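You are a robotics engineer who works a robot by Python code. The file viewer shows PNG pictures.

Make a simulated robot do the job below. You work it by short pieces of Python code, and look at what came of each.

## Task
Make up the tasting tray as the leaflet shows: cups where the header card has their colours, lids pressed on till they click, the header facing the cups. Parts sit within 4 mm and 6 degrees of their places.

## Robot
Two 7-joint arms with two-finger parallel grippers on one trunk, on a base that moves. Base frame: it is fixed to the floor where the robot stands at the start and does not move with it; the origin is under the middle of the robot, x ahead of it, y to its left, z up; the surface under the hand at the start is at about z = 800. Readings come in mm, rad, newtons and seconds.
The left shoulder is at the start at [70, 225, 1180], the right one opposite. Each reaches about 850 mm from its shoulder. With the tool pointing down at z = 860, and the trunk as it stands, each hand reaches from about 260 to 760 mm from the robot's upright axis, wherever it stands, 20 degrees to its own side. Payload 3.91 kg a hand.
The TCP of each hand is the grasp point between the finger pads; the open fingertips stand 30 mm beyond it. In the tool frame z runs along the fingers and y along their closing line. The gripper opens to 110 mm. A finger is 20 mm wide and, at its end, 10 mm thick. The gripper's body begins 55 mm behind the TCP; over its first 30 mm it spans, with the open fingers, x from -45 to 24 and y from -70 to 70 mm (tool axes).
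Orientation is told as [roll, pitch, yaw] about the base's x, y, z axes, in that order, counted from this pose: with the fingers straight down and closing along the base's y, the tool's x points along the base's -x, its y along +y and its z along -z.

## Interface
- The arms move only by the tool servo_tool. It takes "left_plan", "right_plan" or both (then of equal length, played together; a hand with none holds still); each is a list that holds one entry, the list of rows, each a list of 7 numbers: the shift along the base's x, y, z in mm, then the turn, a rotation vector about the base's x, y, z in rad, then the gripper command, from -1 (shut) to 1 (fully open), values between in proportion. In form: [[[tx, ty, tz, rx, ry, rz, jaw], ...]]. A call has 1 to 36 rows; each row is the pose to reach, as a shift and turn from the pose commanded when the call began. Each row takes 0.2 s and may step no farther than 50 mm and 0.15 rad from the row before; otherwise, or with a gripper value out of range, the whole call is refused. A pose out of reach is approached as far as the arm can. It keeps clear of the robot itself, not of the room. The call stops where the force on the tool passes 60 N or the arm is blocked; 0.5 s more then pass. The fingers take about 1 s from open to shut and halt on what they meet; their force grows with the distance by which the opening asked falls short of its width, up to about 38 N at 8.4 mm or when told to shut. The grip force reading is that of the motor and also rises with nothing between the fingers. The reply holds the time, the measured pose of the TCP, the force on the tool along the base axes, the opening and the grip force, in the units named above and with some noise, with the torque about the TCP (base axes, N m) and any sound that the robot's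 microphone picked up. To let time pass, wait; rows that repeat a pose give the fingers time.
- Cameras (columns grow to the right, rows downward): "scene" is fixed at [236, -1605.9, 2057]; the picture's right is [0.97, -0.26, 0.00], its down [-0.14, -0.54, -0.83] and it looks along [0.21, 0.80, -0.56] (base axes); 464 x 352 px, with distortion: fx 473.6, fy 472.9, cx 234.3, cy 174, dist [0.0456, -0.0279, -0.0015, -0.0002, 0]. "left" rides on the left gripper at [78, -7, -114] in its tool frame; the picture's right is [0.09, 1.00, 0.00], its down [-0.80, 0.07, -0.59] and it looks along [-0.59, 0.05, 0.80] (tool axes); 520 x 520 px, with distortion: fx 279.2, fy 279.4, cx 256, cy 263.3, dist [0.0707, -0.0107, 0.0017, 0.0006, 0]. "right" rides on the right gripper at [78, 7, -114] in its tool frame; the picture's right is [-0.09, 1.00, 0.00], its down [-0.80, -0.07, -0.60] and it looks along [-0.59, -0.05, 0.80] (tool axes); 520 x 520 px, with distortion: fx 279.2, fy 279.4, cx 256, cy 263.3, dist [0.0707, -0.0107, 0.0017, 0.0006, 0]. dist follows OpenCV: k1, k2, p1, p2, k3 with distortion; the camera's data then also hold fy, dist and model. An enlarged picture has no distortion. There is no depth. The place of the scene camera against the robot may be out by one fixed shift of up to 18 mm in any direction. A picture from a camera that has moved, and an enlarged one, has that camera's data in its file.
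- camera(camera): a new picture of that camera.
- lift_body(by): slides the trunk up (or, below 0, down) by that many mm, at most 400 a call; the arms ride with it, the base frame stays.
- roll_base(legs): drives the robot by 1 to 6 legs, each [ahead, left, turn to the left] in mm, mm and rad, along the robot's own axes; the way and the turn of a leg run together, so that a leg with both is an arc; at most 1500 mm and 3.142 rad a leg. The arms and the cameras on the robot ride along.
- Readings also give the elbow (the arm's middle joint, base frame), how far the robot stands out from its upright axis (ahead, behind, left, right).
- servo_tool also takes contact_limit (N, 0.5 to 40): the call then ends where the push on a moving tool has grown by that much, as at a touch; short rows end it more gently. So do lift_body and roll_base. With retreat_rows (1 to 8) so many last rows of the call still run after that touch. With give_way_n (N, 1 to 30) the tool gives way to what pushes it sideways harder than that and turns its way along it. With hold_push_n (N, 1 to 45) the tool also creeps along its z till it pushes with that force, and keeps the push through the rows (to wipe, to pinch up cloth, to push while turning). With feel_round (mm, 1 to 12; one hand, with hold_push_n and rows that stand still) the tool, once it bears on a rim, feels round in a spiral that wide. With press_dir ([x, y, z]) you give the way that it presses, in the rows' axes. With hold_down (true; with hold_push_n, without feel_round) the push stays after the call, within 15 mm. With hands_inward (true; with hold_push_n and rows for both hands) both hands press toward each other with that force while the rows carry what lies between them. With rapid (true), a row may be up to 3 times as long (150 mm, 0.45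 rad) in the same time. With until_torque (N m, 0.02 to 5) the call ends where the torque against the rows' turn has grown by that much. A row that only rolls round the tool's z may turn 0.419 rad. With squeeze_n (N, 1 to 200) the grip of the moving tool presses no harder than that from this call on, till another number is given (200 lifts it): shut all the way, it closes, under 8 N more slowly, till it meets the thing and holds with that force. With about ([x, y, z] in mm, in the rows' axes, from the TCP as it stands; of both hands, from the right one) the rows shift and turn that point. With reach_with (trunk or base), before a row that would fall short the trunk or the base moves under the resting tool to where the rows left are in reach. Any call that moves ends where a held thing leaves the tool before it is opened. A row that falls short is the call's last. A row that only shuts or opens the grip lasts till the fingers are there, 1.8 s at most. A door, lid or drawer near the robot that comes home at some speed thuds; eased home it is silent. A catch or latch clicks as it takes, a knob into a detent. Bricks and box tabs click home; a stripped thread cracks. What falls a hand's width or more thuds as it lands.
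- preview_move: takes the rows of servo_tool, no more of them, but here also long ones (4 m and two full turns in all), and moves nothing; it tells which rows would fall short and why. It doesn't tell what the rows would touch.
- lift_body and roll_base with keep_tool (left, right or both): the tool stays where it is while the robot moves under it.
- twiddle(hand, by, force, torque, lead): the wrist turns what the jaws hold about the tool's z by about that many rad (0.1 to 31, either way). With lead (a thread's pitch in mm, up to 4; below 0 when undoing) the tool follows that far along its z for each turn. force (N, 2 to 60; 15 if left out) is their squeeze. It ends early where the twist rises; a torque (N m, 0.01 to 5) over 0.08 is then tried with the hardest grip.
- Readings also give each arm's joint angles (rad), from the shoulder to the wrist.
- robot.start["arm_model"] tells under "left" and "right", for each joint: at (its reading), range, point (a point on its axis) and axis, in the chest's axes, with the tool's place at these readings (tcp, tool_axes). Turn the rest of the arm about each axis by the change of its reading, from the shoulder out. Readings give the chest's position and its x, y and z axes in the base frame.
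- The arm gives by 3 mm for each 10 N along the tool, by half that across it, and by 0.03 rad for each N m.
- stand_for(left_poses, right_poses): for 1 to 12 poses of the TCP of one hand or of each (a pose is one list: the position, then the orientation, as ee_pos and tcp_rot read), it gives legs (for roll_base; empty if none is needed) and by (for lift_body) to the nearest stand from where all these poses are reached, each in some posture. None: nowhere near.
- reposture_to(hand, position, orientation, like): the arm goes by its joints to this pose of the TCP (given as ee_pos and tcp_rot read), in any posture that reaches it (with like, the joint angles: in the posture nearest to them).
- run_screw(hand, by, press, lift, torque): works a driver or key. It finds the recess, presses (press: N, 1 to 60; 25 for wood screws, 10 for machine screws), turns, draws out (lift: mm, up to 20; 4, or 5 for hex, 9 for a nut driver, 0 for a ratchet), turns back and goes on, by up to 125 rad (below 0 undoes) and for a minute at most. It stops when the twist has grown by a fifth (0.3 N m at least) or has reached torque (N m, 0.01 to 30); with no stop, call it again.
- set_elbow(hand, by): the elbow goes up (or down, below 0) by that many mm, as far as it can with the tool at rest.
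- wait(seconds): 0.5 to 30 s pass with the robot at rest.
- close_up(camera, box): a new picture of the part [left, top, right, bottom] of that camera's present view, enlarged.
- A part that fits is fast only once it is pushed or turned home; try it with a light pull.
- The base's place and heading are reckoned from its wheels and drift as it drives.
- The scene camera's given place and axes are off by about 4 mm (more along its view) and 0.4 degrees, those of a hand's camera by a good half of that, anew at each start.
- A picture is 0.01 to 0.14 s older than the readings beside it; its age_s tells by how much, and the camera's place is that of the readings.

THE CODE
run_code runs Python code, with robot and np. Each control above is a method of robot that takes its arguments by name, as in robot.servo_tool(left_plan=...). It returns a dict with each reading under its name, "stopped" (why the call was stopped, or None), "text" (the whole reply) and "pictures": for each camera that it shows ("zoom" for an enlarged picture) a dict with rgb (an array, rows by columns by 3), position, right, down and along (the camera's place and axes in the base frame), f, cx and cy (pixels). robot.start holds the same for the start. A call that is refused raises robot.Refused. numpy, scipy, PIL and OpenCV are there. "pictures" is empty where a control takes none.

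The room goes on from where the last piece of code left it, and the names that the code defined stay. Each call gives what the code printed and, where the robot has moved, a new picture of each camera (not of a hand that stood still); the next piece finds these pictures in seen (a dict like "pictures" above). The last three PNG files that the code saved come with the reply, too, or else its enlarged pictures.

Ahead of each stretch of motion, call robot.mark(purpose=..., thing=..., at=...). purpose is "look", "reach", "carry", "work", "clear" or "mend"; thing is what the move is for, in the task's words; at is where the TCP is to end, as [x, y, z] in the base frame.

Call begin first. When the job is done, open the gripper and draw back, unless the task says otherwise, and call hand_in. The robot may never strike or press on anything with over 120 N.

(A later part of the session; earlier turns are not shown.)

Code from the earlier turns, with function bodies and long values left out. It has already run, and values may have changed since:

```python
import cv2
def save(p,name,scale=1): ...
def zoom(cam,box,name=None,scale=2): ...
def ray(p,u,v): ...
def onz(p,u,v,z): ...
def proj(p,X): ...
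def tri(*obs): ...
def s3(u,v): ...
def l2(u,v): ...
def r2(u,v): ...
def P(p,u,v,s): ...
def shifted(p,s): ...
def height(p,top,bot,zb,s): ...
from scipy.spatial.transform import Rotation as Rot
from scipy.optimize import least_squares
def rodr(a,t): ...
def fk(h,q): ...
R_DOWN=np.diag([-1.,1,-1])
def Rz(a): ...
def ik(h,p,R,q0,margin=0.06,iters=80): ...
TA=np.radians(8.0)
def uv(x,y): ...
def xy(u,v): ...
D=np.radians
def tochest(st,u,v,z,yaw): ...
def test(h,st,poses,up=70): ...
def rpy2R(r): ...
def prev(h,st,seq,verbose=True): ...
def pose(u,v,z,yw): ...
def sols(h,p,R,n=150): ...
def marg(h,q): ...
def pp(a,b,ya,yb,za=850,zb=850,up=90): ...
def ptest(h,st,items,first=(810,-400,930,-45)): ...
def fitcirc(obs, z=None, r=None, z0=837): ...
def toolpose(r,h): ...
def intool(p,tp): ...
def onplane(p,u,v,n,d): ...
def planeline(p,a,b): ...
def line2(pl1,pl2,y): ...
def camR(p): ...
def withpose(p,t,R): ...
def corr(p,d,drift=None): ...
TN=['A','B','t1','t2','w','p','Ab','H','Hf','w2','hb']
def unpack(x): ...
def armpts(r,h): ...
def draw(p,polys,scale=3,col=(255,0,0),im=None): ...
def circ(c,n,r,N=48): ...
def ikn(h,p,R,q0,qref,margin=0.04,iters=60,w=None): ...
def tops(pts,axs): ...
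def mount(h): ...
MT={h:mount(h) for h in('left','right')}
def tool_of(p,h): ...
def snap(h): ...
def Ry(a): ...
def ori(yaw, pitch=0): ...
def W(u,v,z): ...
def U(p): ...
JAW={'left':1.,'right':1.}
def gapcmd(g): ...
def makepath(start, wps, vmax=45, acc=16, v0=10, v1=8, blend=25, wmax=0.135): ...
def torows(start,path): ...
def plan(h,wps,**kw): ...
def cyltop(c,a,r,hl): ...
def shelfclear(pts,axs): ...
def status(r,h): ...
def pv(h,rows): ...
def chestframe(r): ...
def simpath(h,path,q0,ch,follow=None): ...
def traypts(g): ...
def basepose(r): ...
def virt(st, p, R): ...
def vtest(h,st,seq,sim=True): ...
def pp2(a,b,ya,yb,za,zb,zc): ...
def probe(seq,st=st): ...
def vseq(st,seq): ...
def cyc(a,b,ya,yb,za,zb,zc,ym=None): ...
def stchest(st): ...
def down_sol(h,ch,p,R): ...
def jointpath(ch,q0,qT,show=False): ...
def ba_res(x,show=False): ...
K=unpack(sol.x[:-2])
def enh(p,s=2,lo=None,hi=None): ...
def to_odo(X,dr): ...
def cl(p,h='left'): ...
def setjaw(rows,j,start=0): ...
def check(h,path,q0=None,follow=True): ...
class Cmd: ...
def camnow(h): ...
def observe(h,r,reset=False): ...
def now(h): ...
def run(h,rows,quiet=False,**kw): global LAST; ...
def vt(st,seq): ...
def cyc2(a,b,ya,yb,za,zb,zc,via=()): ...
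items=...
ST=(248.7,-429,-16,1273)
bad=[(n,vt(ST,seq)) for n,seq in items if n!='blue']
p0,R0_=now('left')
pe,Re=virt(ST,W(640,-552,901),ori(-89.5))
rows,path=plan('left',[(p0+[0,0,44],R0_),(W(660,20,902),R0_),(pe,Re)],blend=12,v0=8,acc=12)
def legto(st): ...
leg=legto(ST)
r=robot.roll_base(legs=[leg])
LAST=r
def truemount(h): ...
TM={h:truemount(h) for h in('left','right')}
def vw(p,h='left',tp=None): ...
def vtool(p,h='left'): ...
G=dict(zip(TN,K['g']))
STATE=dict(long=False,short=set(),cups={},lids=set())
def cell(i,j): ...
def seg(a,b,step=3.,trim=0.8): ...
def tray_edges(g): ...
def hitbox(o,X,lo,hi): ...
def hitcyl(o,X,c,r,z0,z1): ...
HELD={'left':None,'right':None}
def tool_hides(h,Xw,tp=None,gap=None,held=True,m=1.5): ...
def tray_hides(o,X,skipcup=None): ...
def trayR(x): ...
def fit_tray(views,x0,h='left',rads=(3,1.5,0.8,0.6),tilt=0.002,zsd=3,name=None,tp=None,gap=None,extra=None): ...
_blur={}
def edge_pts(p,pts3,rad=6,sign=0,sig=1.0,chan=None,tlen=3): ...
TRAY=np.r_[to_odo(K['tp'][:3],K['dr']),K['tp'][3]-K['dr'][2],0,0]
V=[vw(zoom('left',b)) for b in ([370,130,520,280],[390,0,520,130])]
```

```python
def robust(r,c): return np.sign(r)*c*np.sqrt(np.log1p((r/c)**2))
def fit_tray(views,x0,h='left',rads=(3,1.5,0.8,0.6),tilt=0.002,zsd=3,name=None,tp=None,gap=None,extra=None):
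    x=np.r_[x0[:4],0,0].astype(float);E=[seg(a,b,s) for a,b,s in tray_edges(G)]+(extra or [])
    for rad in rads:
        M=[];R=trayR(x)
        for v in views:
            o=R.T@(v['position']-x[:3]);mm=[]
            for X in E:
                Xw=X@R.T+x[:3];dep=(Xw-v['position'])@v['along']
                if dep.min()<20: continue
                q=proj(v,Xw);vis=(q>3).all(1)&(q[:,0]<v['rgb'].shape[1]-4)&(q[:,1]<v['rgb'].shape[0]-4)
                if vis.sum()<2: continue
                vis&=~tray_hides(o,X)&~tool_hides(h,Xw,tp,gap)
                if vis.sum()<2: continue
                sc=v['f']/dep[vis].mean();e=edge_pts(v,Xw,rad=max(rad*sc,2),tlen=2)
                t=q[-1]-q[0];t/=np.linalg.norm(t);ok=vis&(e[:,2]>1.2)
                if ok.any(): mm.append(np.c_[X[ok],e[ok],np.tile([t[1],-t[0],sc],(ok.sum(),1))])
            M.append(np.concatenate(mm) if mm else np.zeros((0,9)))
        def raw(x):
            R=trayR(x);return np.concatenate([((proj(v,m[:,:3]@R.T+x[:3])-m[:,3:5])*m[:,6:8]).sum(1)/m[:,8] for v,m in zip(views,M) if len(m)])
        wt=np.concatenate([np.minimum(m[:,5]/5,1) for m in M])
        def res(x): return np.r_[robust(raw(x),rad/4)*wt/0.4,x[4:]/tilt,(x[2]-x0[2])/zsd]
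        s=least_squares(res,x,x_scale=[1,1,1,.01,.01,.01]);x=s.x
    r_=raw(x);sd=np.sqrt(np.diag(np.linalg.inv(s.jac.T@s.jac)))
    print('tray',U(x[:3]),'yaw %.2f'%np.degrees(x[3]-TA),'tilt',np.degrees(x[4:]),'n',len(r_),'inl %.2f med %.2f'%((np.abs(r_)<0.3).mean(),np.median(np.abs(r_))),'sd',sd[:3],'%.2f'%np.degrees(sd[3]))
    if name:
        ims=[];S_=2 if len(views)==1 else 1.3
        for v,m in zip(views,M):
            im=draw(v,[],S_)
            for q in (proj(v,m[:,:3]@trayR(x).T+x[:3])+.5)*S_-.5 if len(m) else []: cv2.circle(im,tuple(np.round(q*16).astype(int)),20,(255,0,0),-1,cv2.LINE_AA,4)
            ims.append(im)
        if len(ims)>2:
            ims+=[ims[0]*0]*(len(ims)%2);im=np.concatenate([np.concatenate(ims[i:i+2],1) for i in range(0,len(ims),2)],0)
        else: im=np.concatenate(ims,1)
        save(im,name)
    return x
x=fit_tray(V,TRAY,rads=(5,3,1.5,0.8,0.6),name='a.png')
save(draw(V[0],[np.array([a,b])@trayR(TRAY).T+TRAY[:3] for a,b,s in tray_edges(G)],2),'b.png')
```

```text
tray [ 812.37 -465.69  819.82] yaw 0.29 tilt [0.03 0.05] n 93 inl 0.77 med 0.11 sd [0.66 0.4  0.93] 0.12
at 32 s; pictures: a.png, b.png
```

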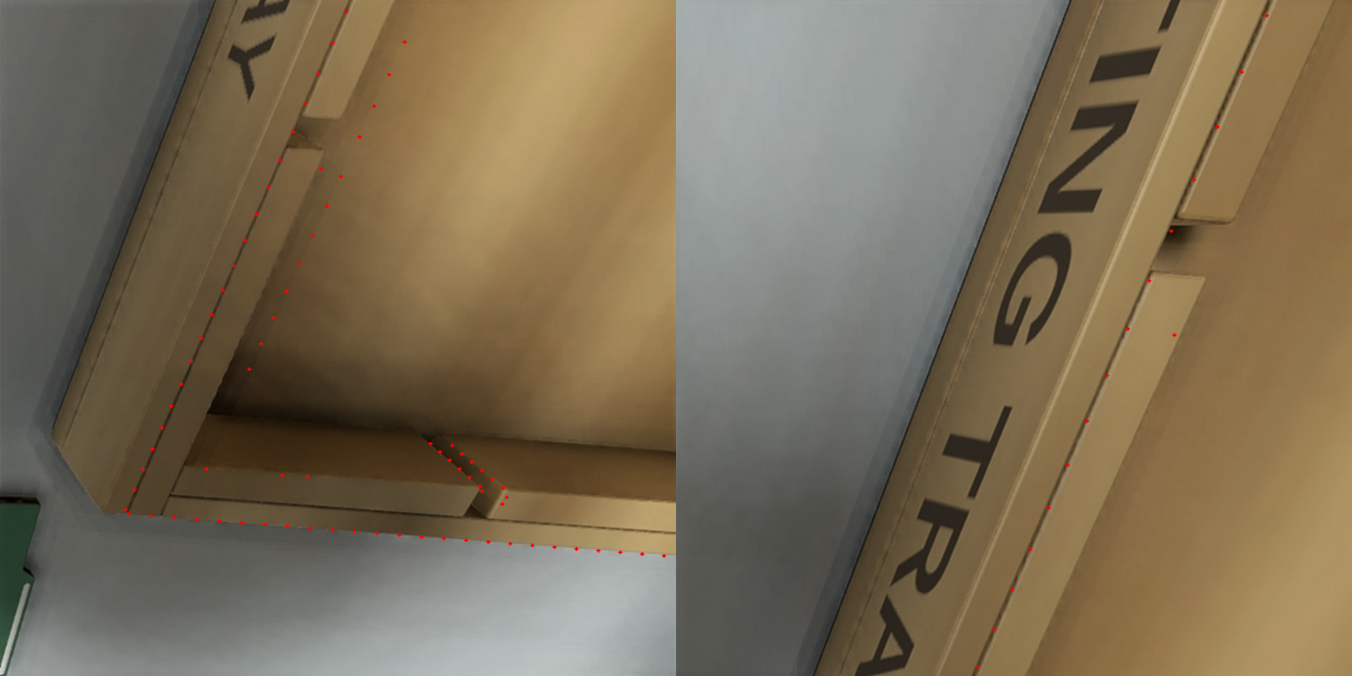

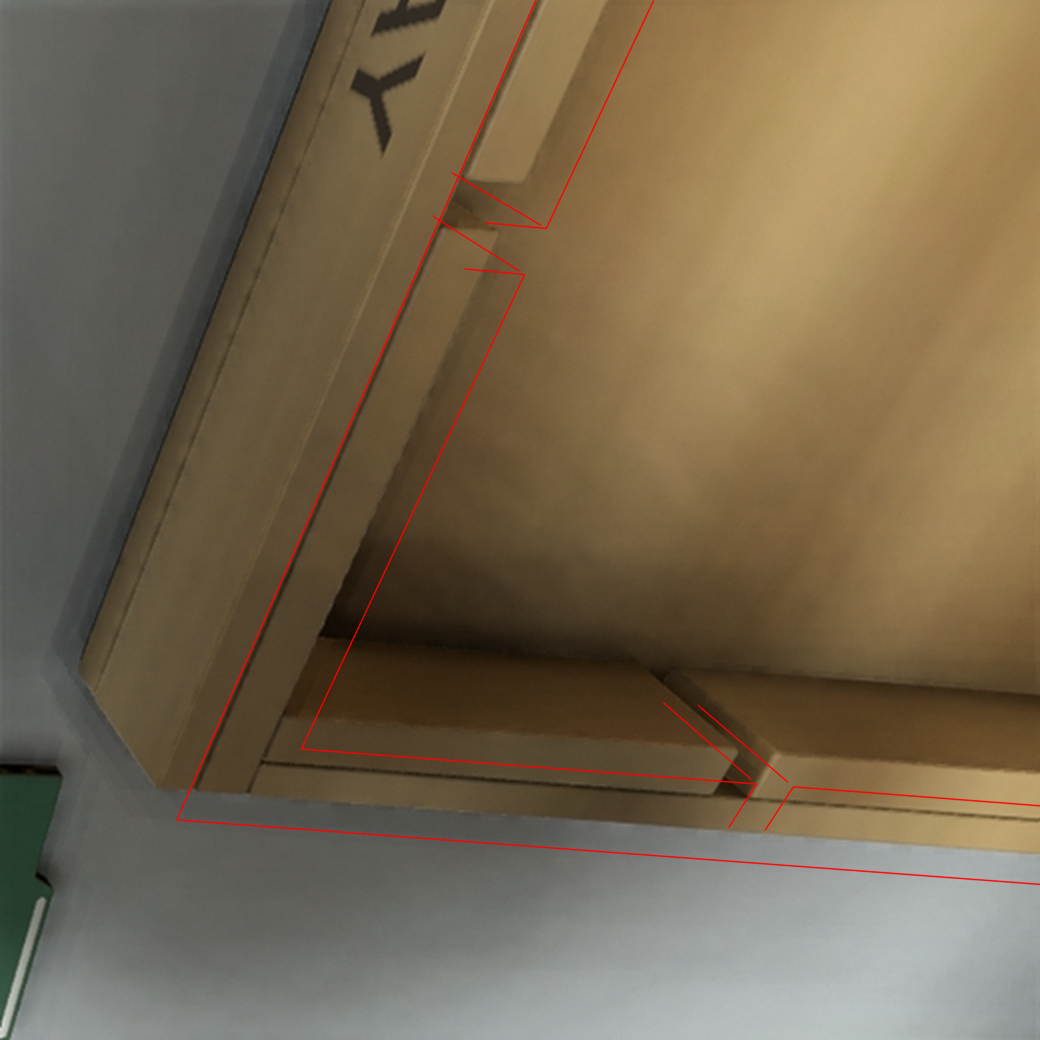

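```python
def tray_seams(g):
    A,B,t1,t2,w,p,Ab,H,Hf,w2,hb=[g[k] for k in TN];O=B+t1+t2;h=w/2;S=[]
    bs=[-O,-p-h-1,-p+h+1,-h-1,h+1,p-h-1,p+h+1,O]
    for s in(-1,1):
        for i in range(0,8,2): S.append(((s*(A+t1),bs[i],0),(s*(A+t1),bs[i+1],0),4.))
        for a0,a1 in((-A,-h-1),(h+1,A)): S.append(((a0,s*(B+t1),0),(a1,s*(B+t1),0),4.))
        for t in(-1,1): S.append(((t*A,s*B,0),(t*A,s*O,0),2.))
    return S
def ridge_pts(p,pts3,rad,sc):
    key=(id(p['rgb']),'r')
    if key not in _blur: _blur[key]=(p['rgb'],cv2.GaussianBlur(p['rgb'].astype(np.float32).sum(2)/1.73,(0,0),0.7))
    im=_blur[key][1];q=proj(p,pts3);t=np.gradient(q,axis=0);t/=np.linalg.norm(t,axis=1)[:,None]+1e-9;n=np.c_[t[:,1],-t[:,0]]
    k=10;s=np.arange(-rad-k*.25,rad+k*.25+.01,0.25);tt=np.arange(-3,4)
    Gd=(q[:,None,None,:]+s[None,None,:,None]*n[:,None,None,:]+tt[None,:,None,None]*t[:,None,None,:]).astype(np.float32)
    ins=(Gd.min((1,2))>1).all(1)&(Gd[...,0].max((1,2))<im.shape[1]-2)&(Gd[...,1].max((1,2))<im.shape[0]-2)
    v=cv2.remap(im,Gd[...,0].reshape(-1,len(s)),Gd[...,1].reshape(-1,len(s)),cv2.INTER_LINEAR).reshape(len(q),len(tt),len(s)).mean(1)
    m=np.minimum(v[:,:-2*k],v[:,2*k:])-v[:,k:-k];s=s[k:-k];i=np.argmax(m,1);kk=np.arange(len(q));ok=ins&(i>0)&(i<len(s)-1)
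    return np.c_[q+s[i][:,None]*n,np.where(ok,m[kk,i]/2,0)]
def model_curves():
    A,B,t1,t2,w,p,Ab,H,Hf,w2,hb=[G[k] for k in TN];F=-A-t1-t2;O=B+t1+t2
    E=[(seg(a,b,s),'e') for a,b,s in tray_edges(G)]+[(seg(a,b,s),'r') for a,b,s in tray_seams(G)]
    return E
def visible(v,X,x,h,tp,gap,skipcup=None):
    R=trayR(x);Xw=X@R.T+x[:3];dep=(Xw-v['position'])@v['along']
    if dep.min()<20: return Xw,np.zeros(len(X),bool),1
    q=proj(v,Xw);vis=(q>3).all(1)&(q[:,0]<v['rgb'].shape[1]-4)&(q[:,1]<v['rgb'].shape[0]-4)
    if vis.sum()>=2:
        vis&=~tray_hides(R.T@(v['position']-x[:3]),X,skipcup)
        if h: vis&=~tool_hides(h,Xw,tp,gap)
    return Xw,vis,(v['f']/dep[vis].mean() if vis.any() else 1)
def coarse(views,x,h,span,tp=None,gap=None):
    E=model_curves();offs=np.array([(a,b,0) for a in np.arange(-span,span+.01,0.5) for b in np.arange(-span,span+.01,0.5)]);score=np.zeros(len(offs))
    for v in views:
        im=cv2.GaussianBlur(v['rgb'].astype(np.float32),(0,0),1.2);gx=cv2.Sobel(im,-1,1,0)/8;gy=cv2.Sobel(im,-1,0,1)/8
        for X,kind in E:
            Xw,vis,sc=visible(v,X,x,h,tp,gap)
            if vis.sum()<2: continue
            q=proj(v,Xw);t=q[-1]-q[0];t/=np.linalg.norm(t)
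            gm=np.linalg.norm(gx*t[1]-gy*t[0],axis=2).astype(np.float32) if False else None
            Q=proj(v,(Xw[vis][None]+offs[:,None]).reshape(-1,3)).reshape(len(offs),-1,2).astype(np.float32);best=0
            for d in(-1.2,0,1.2):
                a=cv2.remap(gx,Q[...,0]+np.float32(d*t[1]),Q[...,1]-np.float32(d*t[0]),cv2.INTER_LINEAR);b=cv2.remap(gy,Q[...,0]+np.float32(d*t[1]),Q[...,1]-np.float32(d*t[0]),cv2.INTER_LINEAR)
                best=np.maximum(best,np.linalg.norm(a*t[1]-b*t[0],axis=2))
            score+=np.minimum(best,4).sum(1)
    i=np.argmax(score);print('coarse',offs[i],score[i].round(),np.median(score).round());return np.r_[x[:3]+offs[i],x[3:]]
def fit_tray(views,x0,h='left',span=0,rads=(1.5,1.0,0.6,0.6),tilt=0.002,zsd=1.5,name=None,tp=None,gap=None,rims=True):
    x=np.r_[x0[:4],0,0].astype(float);E=[(X,k,None) for X,k in model_curves()]
    if span: x=coarse(views,x,h,span,tp,gap)
    for rad in rads:
        M=[]
        for v in views:
            mm=[]
            for X,kind,sk in E:
                Xw,vis,sc=visible(v,X,x,h,tp,gap,sk)
                if vis.sum()<2: continue
                e=edge_pts(v,Xw,rad=max(rad*sc,2),tlen=2) if kind=='e' else ridge_pts(v,Xw,max(rad*sc,2),sc)
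                q=proj(v,Xw);t=q[-1]-q[0];t/=np.linalg.norm(t);ok=vis&(e[:,2]>1.2)
                if ok.any(): mm.append(np.c_[X[ok],e[ok],np.tile([t[1],-t[0],sc],(ok.sum(),1))])
            M.append(np.concatenate(mm) if mm else np.zeros((0,9)))
        def raw(x):
            R=trayR(x);return np.concatenate([((proj(v,m[:,:3]@R.T+x[:3])-m[:,3:5])*m[:,6:8]).sum(1)/m[:,8] for v,m in zip(views,M) if len(m)])
        wt=np.concatenate([np.minimum(m[:,5]/4,1) for m in M])
        def res(x): return np.r_[robust(raw(x),rad/3)*wt/0.4,x[4:]/tilt,(x[2]-x0[2])/zsd]
        s=least_squares(res,x,x_scale=[1,1,1,.01,.01,.01]);x=s.x
    r_=raw(x);sd=np.sqrt(np.diag(np.linalg.inv(s.jac.T@s.jac)));global FITM;FITM=(views,M,x)
    print('tray',U(x[:3]),'yaw %.2f'%np.degrees(x[3]-TA),'tilt',np.degrees(x[4:]),'n',len(r_),'inl %.2f med %.2f'%((np.abs(r_)<0.3).mean(),np.median(np.abs(r_))),'sd',sd[:3],'%.2f'%np.degrees(sd[3]))
    if name:
        ims=[];S_=2 if len(views)==1 else 1.3
        for v,m in zip(views,M):
            im=draw(v,[],S_)
            for q in (proj(v,m[:,:3]@trayR(x).T+x[:3])+.5)*S_-.5 if len(m) else []: cv2.circle(im,tuple(np.round(q*16).astype(int)),20,(255,0,0),-1,cv2.LINE_AA,4)
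            ims.append(im)
        if len(ims)>2:
            ims+=[ims[0]*0]*(len(ims)%2);im=np.concatenate([np.concatenate(ims[i:i+2],1) for i in range(0,len(ims),2)],0)
        else: im=np.concatenate(ims,1)
        save(im,name)
    return x
x=fit_tray(V,TRAY,span=8,name='a.png')
```

```text
coarse [-4.5  3.   0. ] 735.0 298.0
tray [ 802.75 -460.8   827.92] yaw 0.61 tilt [-0.03 -0.  ] n 189 inl 0.89 med 0.06 sd [0.23 0.09 0.32] 0.07
at 32 s; pictures: a.png
```

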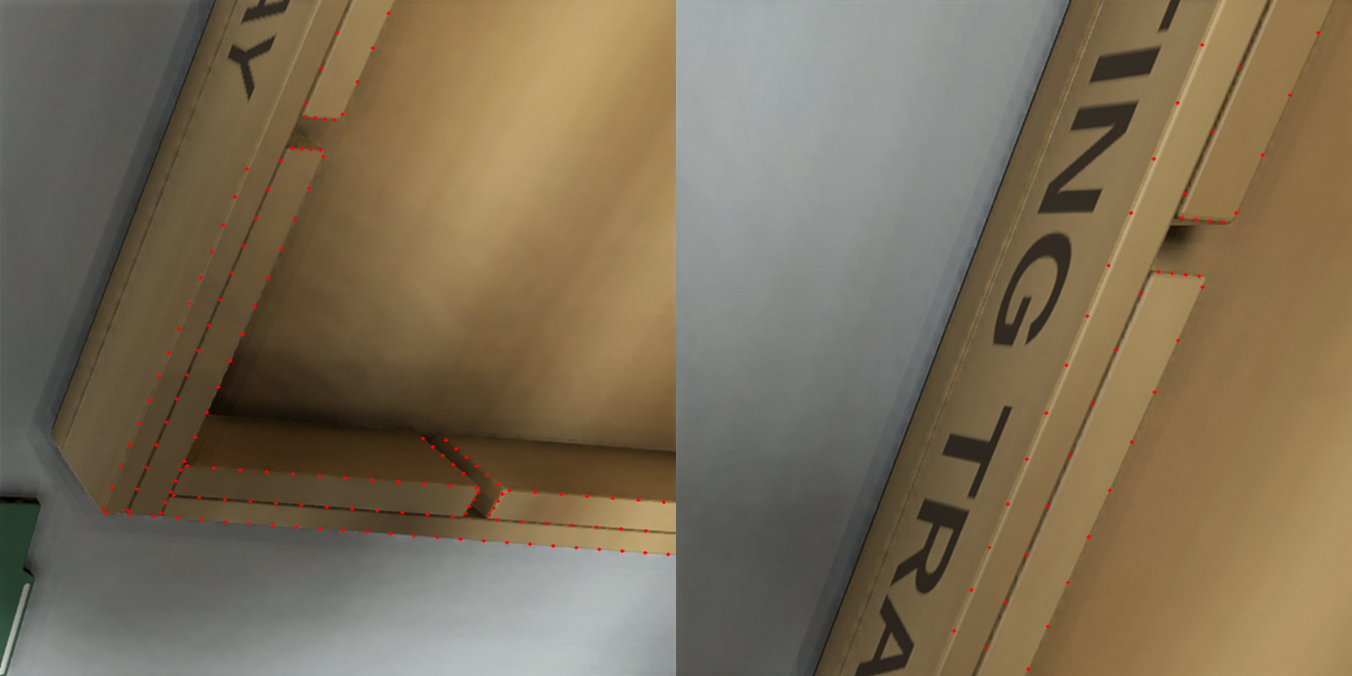

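```python
TRAY=x.copy()
ZI1=zoom('left',[245,0,315,70],'a.png',2);ZI2=zoom('left',[232,155,298,221],'b.png',2)
ZI3=zoom('scene',[262,215,312,282],'c.png',3)
```

```text
at 32 s; pictures: a.png, b.png, c.png
```

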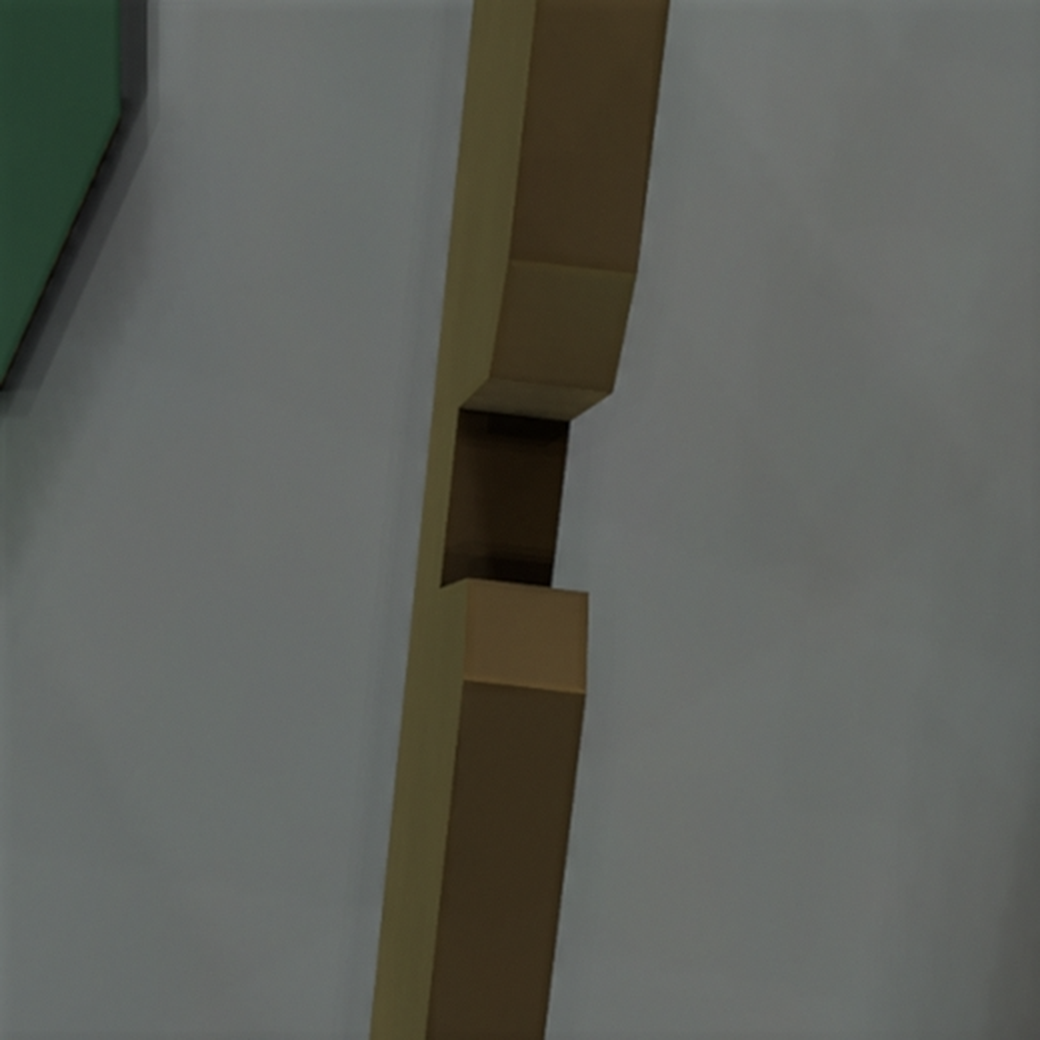

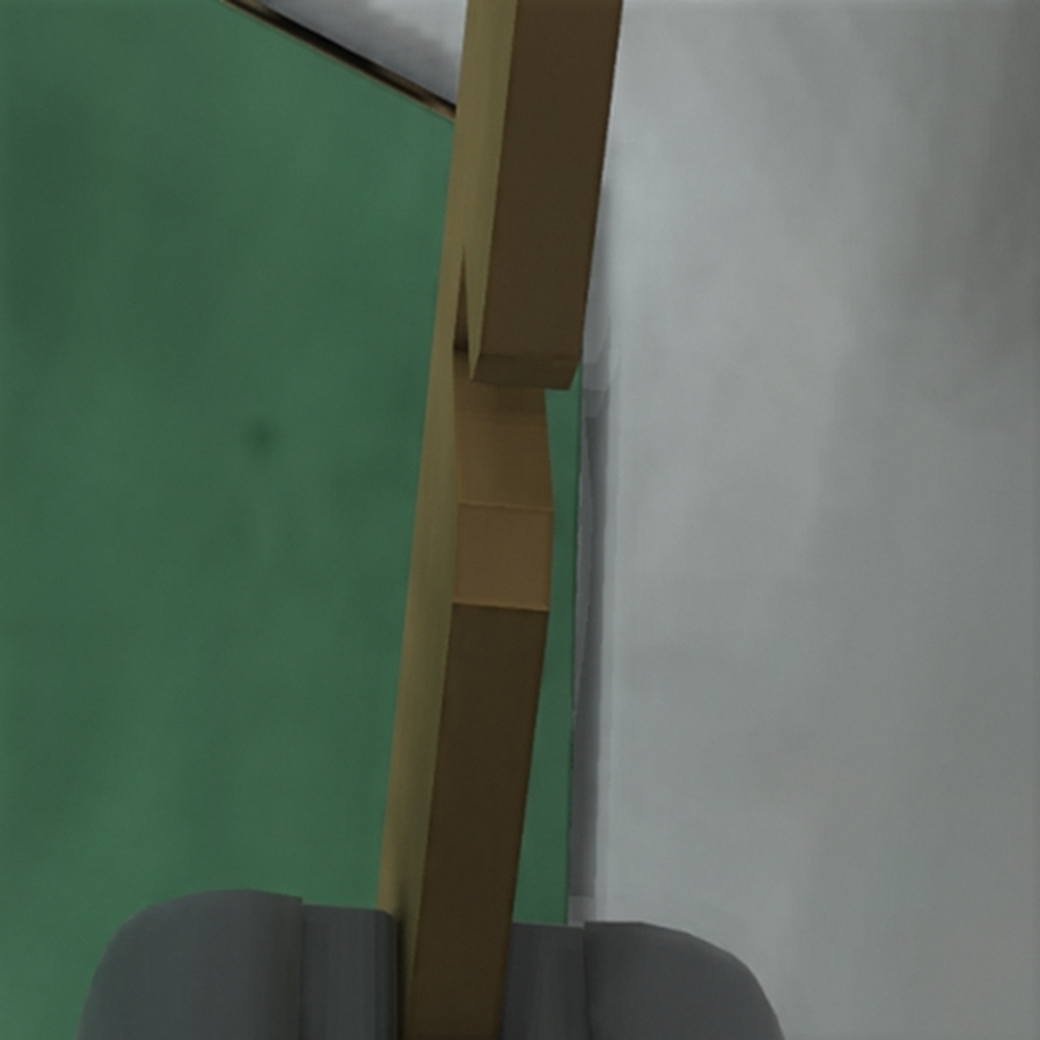

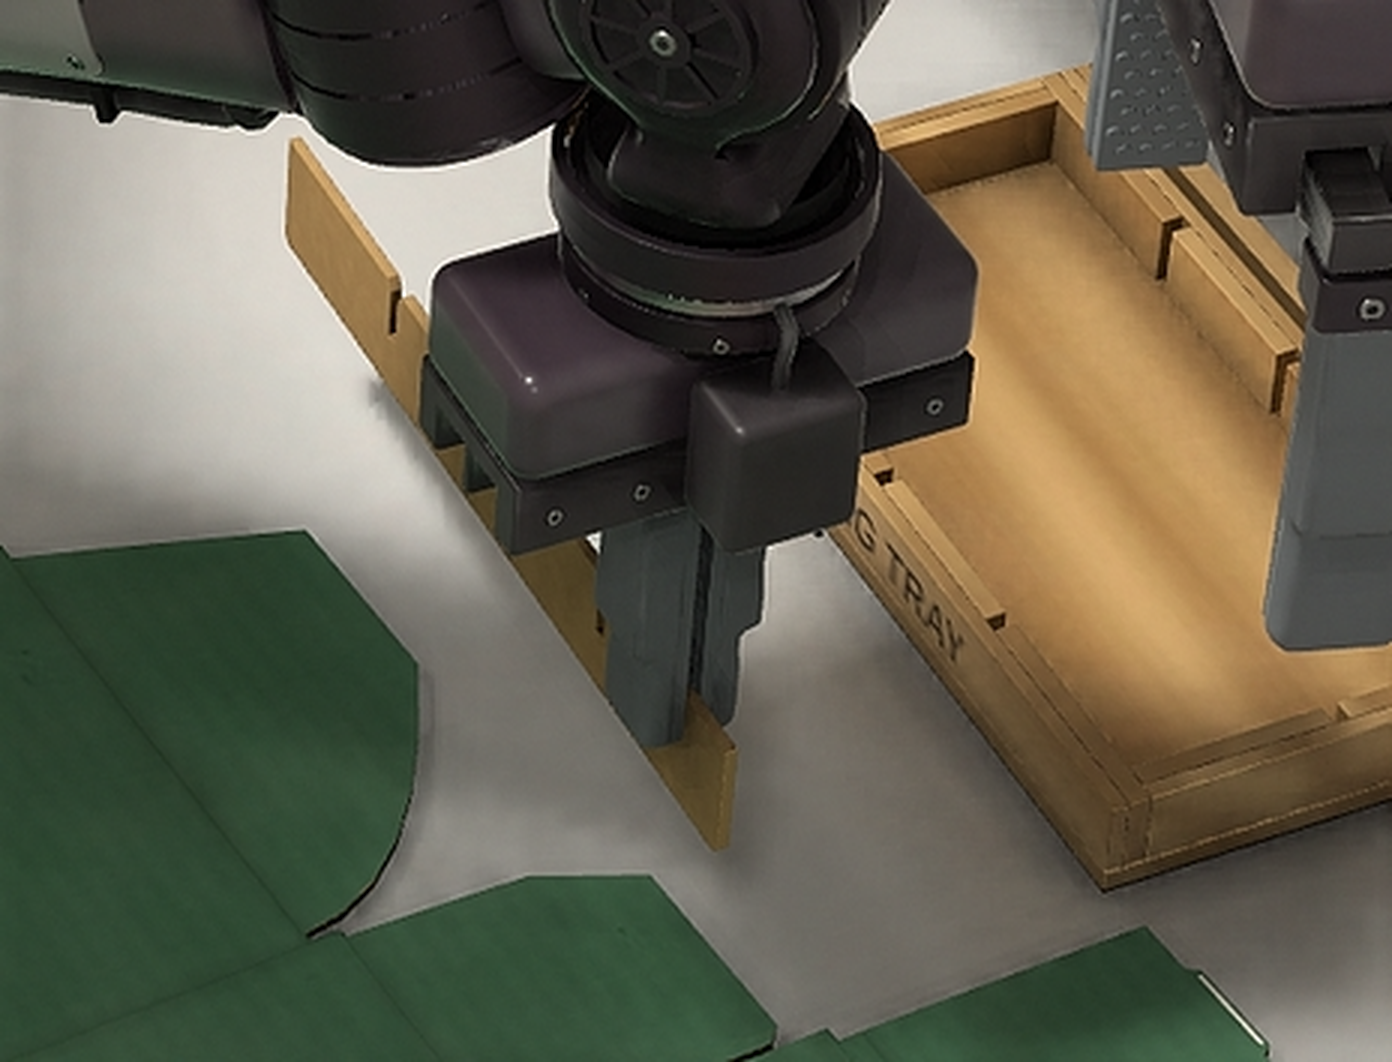

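```python
v1,v2=vtool(ZI1),vtool(ZI2)
def inhandR(y): return Rot.from_rotvec(y[3:6]).as_matrix()
def res(y):
    R=inhandR(y);t,c,nw,nd,hd=y[6:];h=t/2;p=G['p'];o=[]
    def pr(v,X): return (proj(v,np.atleast_2d(X)@R.T+y[:3])+.5)*2-.5
    for v,X,q in ((v1,(c,-h,0),(511,260)),(v1,(c,h,0),(636,274)),(v1,(-c,-h,0),(464,681)),(v1,(-c,h,0),(585,693)),(v1,(nw,-h,nd),(459,408)),(v1,(nw,h,nd),(569,420)),(v1,(-nw,-h,nd),(442,587)),
                  (v2,(-p+c,-h,0),(481,352)),(v2,(-p+c,h,0),(582,356)),(v2,(-p-c,-h,0),(453,603)),(v2,(-p-c,h,0),(548,610)),(v2,(-p-nw,-h,nd),(454,348))):
        o+=list((pr(v,X)[0]-q)/2)
    for v,(yy,zz),qs in ((v1,(h,0),((668,0),(545,1040))),(v1,(-h,0),((536,0),(426,1040))),(v1,(-h,hd),((472,0),(370,1040))),(v2,(h,0),((622,0),(513,920))),(v2,(-h,0),((518,0),)),(v2,(-h,hd),((468,0),(378,908)))):
        a,b=pr(v,[(10,yy,zz),(-70,yy,zz)]);n=np.array([b[1]-a[1],a[0]-b[0]]);n/=np.linalg.norm(n)
        o+=[(np.array(q)-a)@n/1.5 for q in qs]
    return np.r_[o,y[4]/0.004,y[3]/0.01,(hd-31)/1]
s=least_squares(res,[85,0,16.6,0,0,0,3,4.5,2.1,15,31]);y=s.x
np.set_printoptions(precision=4);print(y,np.abs(s.fun).max());print(np.sqrt(np.diag(np.linalg.inv(s.jac.T@s.jac))));np.set_printoptions(precision=2)
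LONGIN=y.copy()
```

```text
[84.5287 -0.1566 16.5335  0.0018  0.003  -0.0023  2.9368  3.9052  1.8799 16.3131 31.4662] 1.7453883479747674
[0.0185 0.0145 0.1044 0.0014 0.0016 0.0004 0.0216 0.016  0.0269 0.2188 0.8182]
at 32 s; pictures: none, as the robot has not moved
```

```python
G['hd']=31.7
def place_pose(tray,a,b,ztop,yawdeg,y):
    # pose of the tool that puts the held plate's top middle at (a,b,ztop) of the tray
    Rt=trayR(tray);Rd=Rt@Rz(D(yawdeg))@R_DOWN;R=Rd@inhandR(y).T
    return Rt@np.array([a,b,ztop])+tray[:3]-R@y[:3],R
def in_tray(tray,y,h='left',ends=112.2):
    t,R=now(h);Rt=trayR(tray);Rd=R@inhandR(y);c=t+R@y[:3]
    return [Rt.T@(c+Rd@np.array([s*ends,0,G['hd']])-tray[:3]) for s in(1,-1)]
ph,Rh=place_pose(TRAY,0,0,G['hd']+3,-90,LONGIN);print(U(ph))
rows,path=plan('left',[(ph+W(-50,0,7),Rh),(ph,Rh)],vmax=40,v1=5,acc=12)
check('left',path)
if pv('left',rows):
    r=run('left',rows,contact_limit=None) if False else run('left',rows)
    V=[vw(zoom('left',b)) for b in ([130,150,290,310],[260,150,420,310],[100,0,280,160],[280,0,460,160])]
    TRAY=fit_tray(V,TRAY,span=3,name='a.png');print(in_tray(TRAY,LONGIN))
```

```text
[ 803.59 -545.24  879.46]
sim ok True J6 -1.93 -1.75 J5 -0.02 0.03 shelf 33 end q [ 0.5  -0.17 -0.29  1.22 -0.02 -1.75 -0.93]
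8 rows: every row is in reach
left t=34.1 uvz=[ 803.73 -545.28  879.07] rpy=[  0.16  -0.33 -89.52] F=[0.3, -0.7, 0.4] M=[-0.04, 0.0, 0.01] gap=1.8 grip=37.9
   q=[0.483, -0.171, -0.295, 1.253, -0.033, -1.754, -0.908] elbow=[ 513. -334. 1020.] chestz=1272.6 shelf=46 stopped=None
   !! ["left joints allow a turn about the tool's z of: [0.698, -0.524]"]
coarse [2. 0. 0.] 1585.0 771.0
tray [ 804.63 -461.06  828.84] yaw 0.52 tilt [0.04 0.04] n 394 inl 0.97 med 0.08 sd [0.06 0.05 0.11] 0.04
[array([ -1.85, 112.34,   1.1 ]), array([  -1.51, -112.06,    1.91])]
at 34 s; pictures: scene, left, a.png
```

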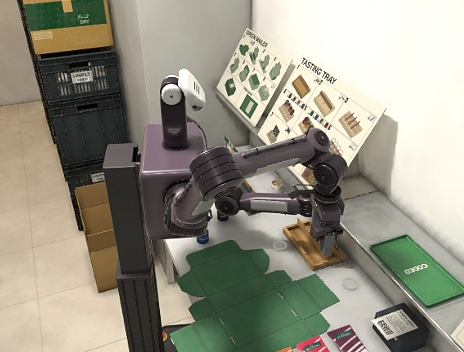

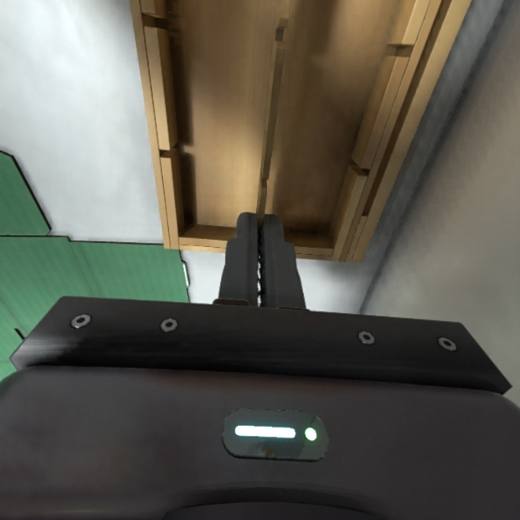

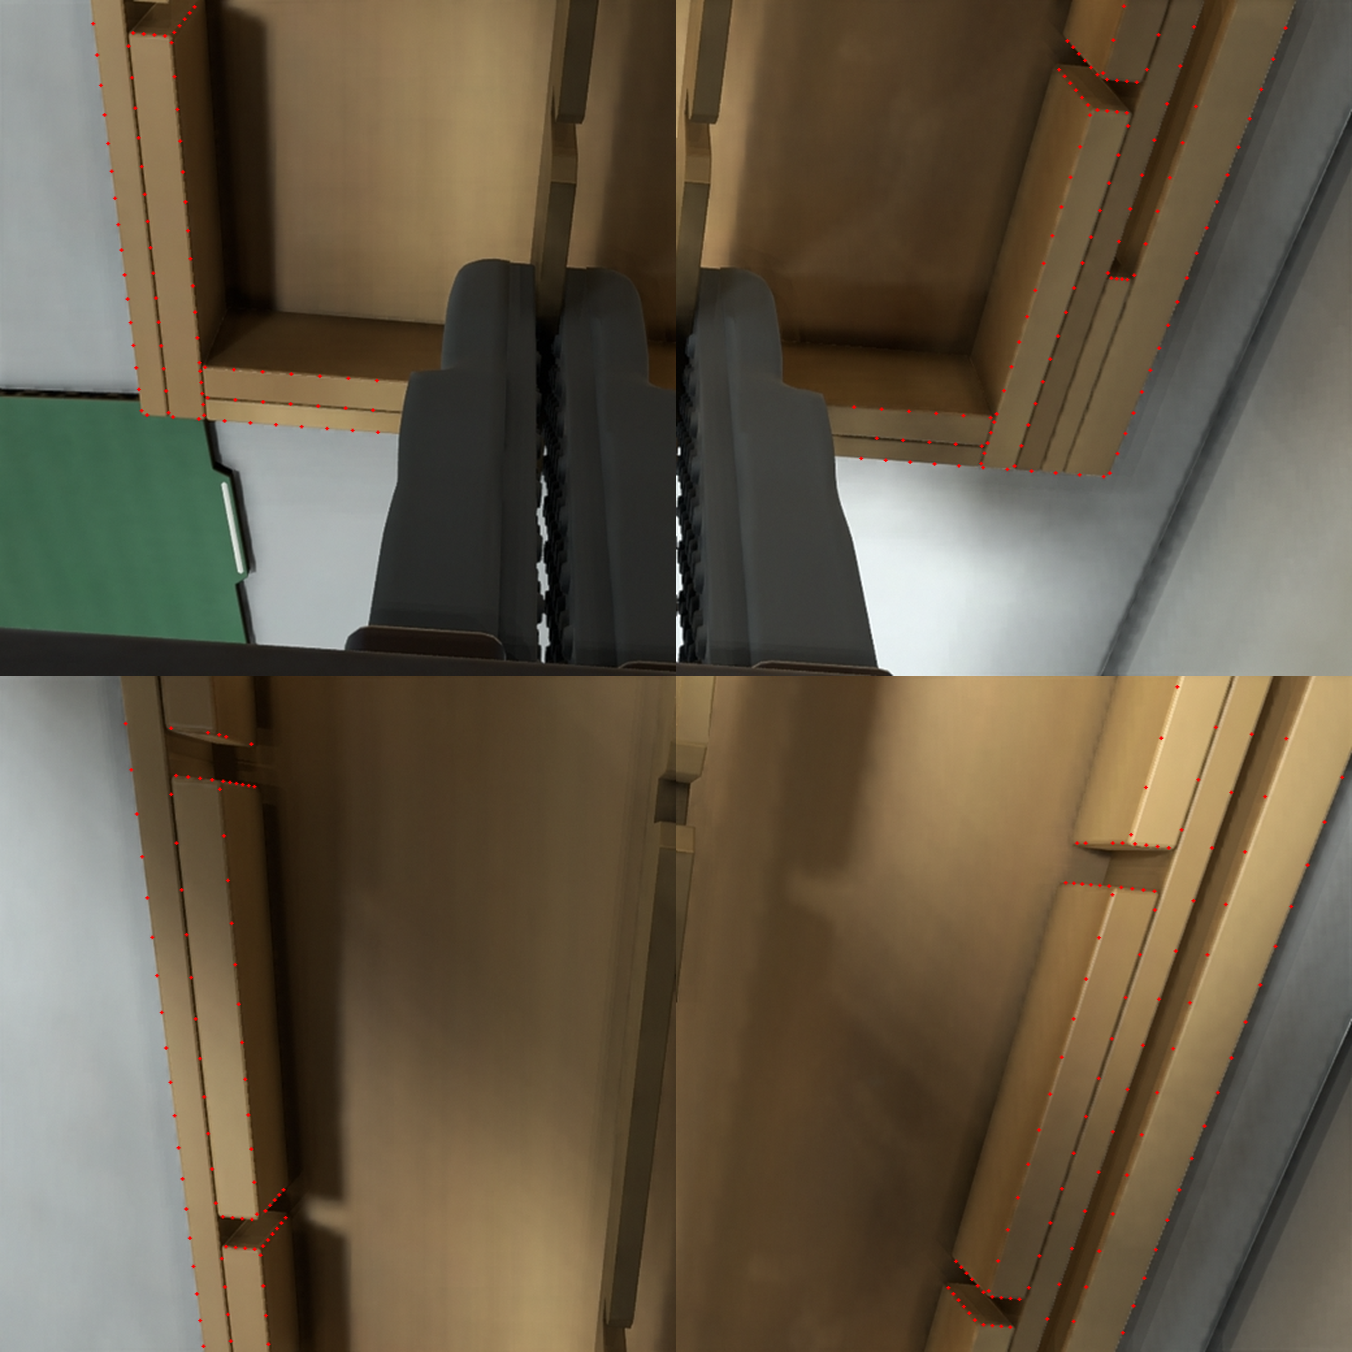

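```python
x=fit_tray(V,TRAY,tilt=0.01,zsd=5);print(in_tray(x,LONGIN))
TRAY=fit_tray(V,TRAY,tilt=0.004,zsd=3);print(in_tray(TRAY,LONGIN))
def step_to(h,p,R,n=1,jaw=None):
    p0,R0=now(h);w=Rot.from_matrix(R@R0.T).as_rotvec();j=JAW[h] if jaw is None else jaw
    return [[*map(float,(p-p0)*k/n),*map(float,w*k/n),j] for k in range(1,n+1)]
ph,Rh=place_pose(TRAY,0,0,G['hd']+1.8,-90,LONGIN);rows=step_to('left',ph,Rh);print(np.array(rows)*[1,1,1,1000,1000,1000,1])
r=run('left',rows)
V=[vw(zoom('left',b)) for b in ([130,150,290,310],[260,150,420,310],[100,0,280,160],[280,0,460,160])]
TRAY=fit_tray(V,TRAY,tilt=0.004,zsd=3);print(in_tray(TRAY,LONGIN))
z=zoom('scene',[272,215,350,274],'a.png',3)
```

```text
tray [ 804.64 -461.07  828.91] yaw 0.52 tilt [0.09 0.09] n 395 inl 0.98 med 0.08 sd [0.08 0.05 0.13] 0.04
[array([ -1.87, 112.35,   0.93]), array([  -1.52, -112.05,    1.94])]
tray [ 804.64 -461.06  828.89] yaw 0.52 tilt [0.07 0.08] n 394 inl 0.97 med 0.08 sd [0.07 0.05 0.12] 0.04
[array([ -1.86, 112.34,   0.98]), array([  -1.52, -112.05,    1.92])]
[[ 1.7  -0.1  -0.01  3.82  2.78 -1.56 -1.  ]]
left t=34.5 uvz=[ 805.4  -545.64  878.73] rpy=[  0.07  -0.21 -89.58] F=[0.2, 0.5, 0.4] M=[-0.02, 0.01, -0.02] gap=1.8 grip=37.4
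   q=[0.487, -0.171, -0.291, 1.248, -0.035, -1.752, -0.909] elbow=[ 514. -335. 1020.] chestz=1272.6 shelf=46 stopped=None
   !! ["left joints allow a turn about the tool's z of: [0.698, -0.349]"]
tray [ 804.68 -461.95  828.5 ] yaw 0.46 tilt [0.16 0.15] n 390 inl 0.97 med 0.08 sd [0.07 0.05 0.12] 0.04
[array([ -0.24, 112.96,   1.26]), array([   0.15, -111.44,    2.1 ])]
at 35 s; pictures: scene, a.png
```

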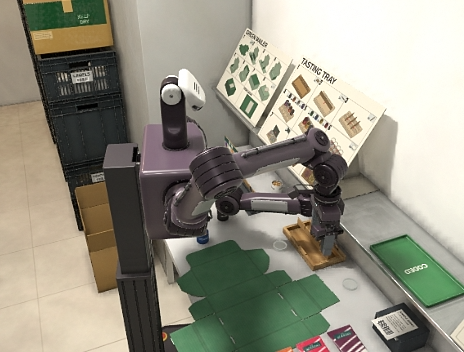

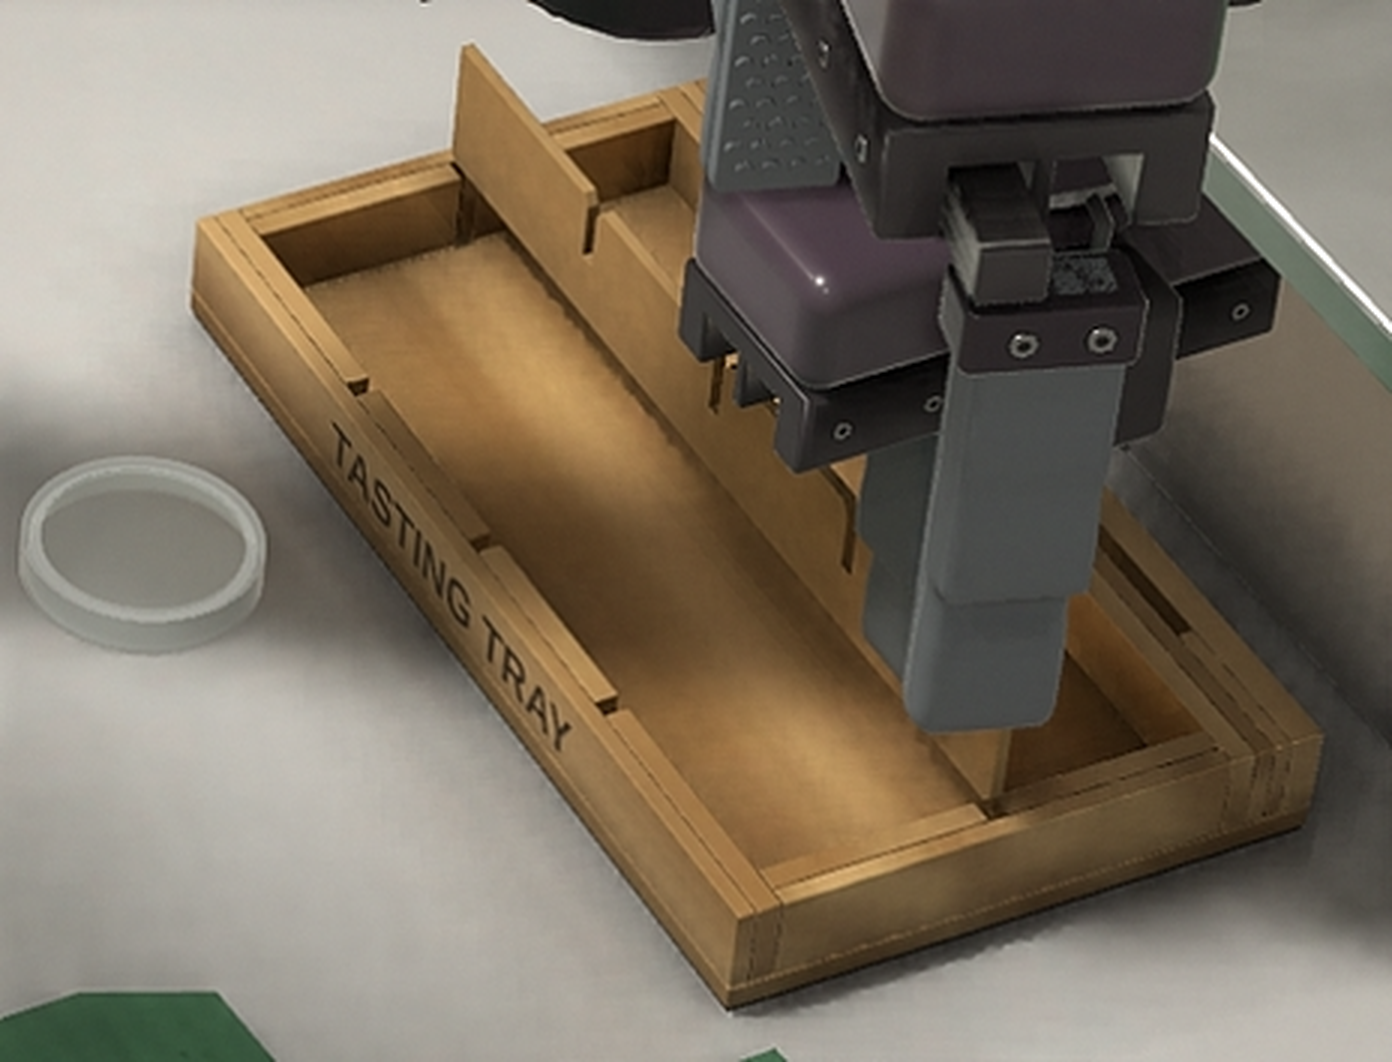

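```python
def tshift(a,b,z): return list(map(float,Rz(TRAY[3])@np.array([a,b,z])))
rows=[tshift(0.05,-0.7,z)+[0,0,0,-1] for z in (-0.3,-3,-8,-13,-17.5,-20.3)]
robot.mark(purpose='carry',thing='long divider',at=list(map(float,now('left')[0]+rows[-1][:3])))
r=run('left',rows,contact_limit=3)
def trayviews(boxes=([130,150,290,310],[260,150,420,310],[100,0,280,160],[280,0,460,160]),h='left'): return [vw(zoom(h,b),h) for b in boxes]
V=trayviews()
TRAY=fit_tray(V,TRAY,span=2,tilt=0.004,zsd=3,name='b.png');print(in_tray(TRAY,LONGIN))
z=zoom('scene',[272,215,350,274],'a.png',3)
```

```text
left t=36.1 uvz=[ 805.38 -546.23  858.59] rpy=[  0.09  -0.23 -89.56] F=[-0.9, 0.8, -0.1] M=[0.0, -0.02, -0.02] gap=1.8 grip=37.7
   q=[0.483, -0.169, -0.293, 1.201, -0.037, -1.7, -0.908] elbow=[ 513. -334. 1018.] chestz=1272.6 shelf=63 stopped=None
   !! ["left joints allow a turn about the tool's z of: [3.316, -0.524]"]
coarse [-0.5  0.   0. ] 1519.0 917.0
tray [ 804.26 -462.21  827.75] yaw 0.57 tilt [0.14 0.11] n 382 inl 0.98 med 0.08 sd [0.08 0.05 0.12] 0.04
[array([  0.36, 112.55, -18.14]), array([   0.37, -111.85,  -17.32])]
at 36 s; pictures: scene, left, b.png, a.png
```

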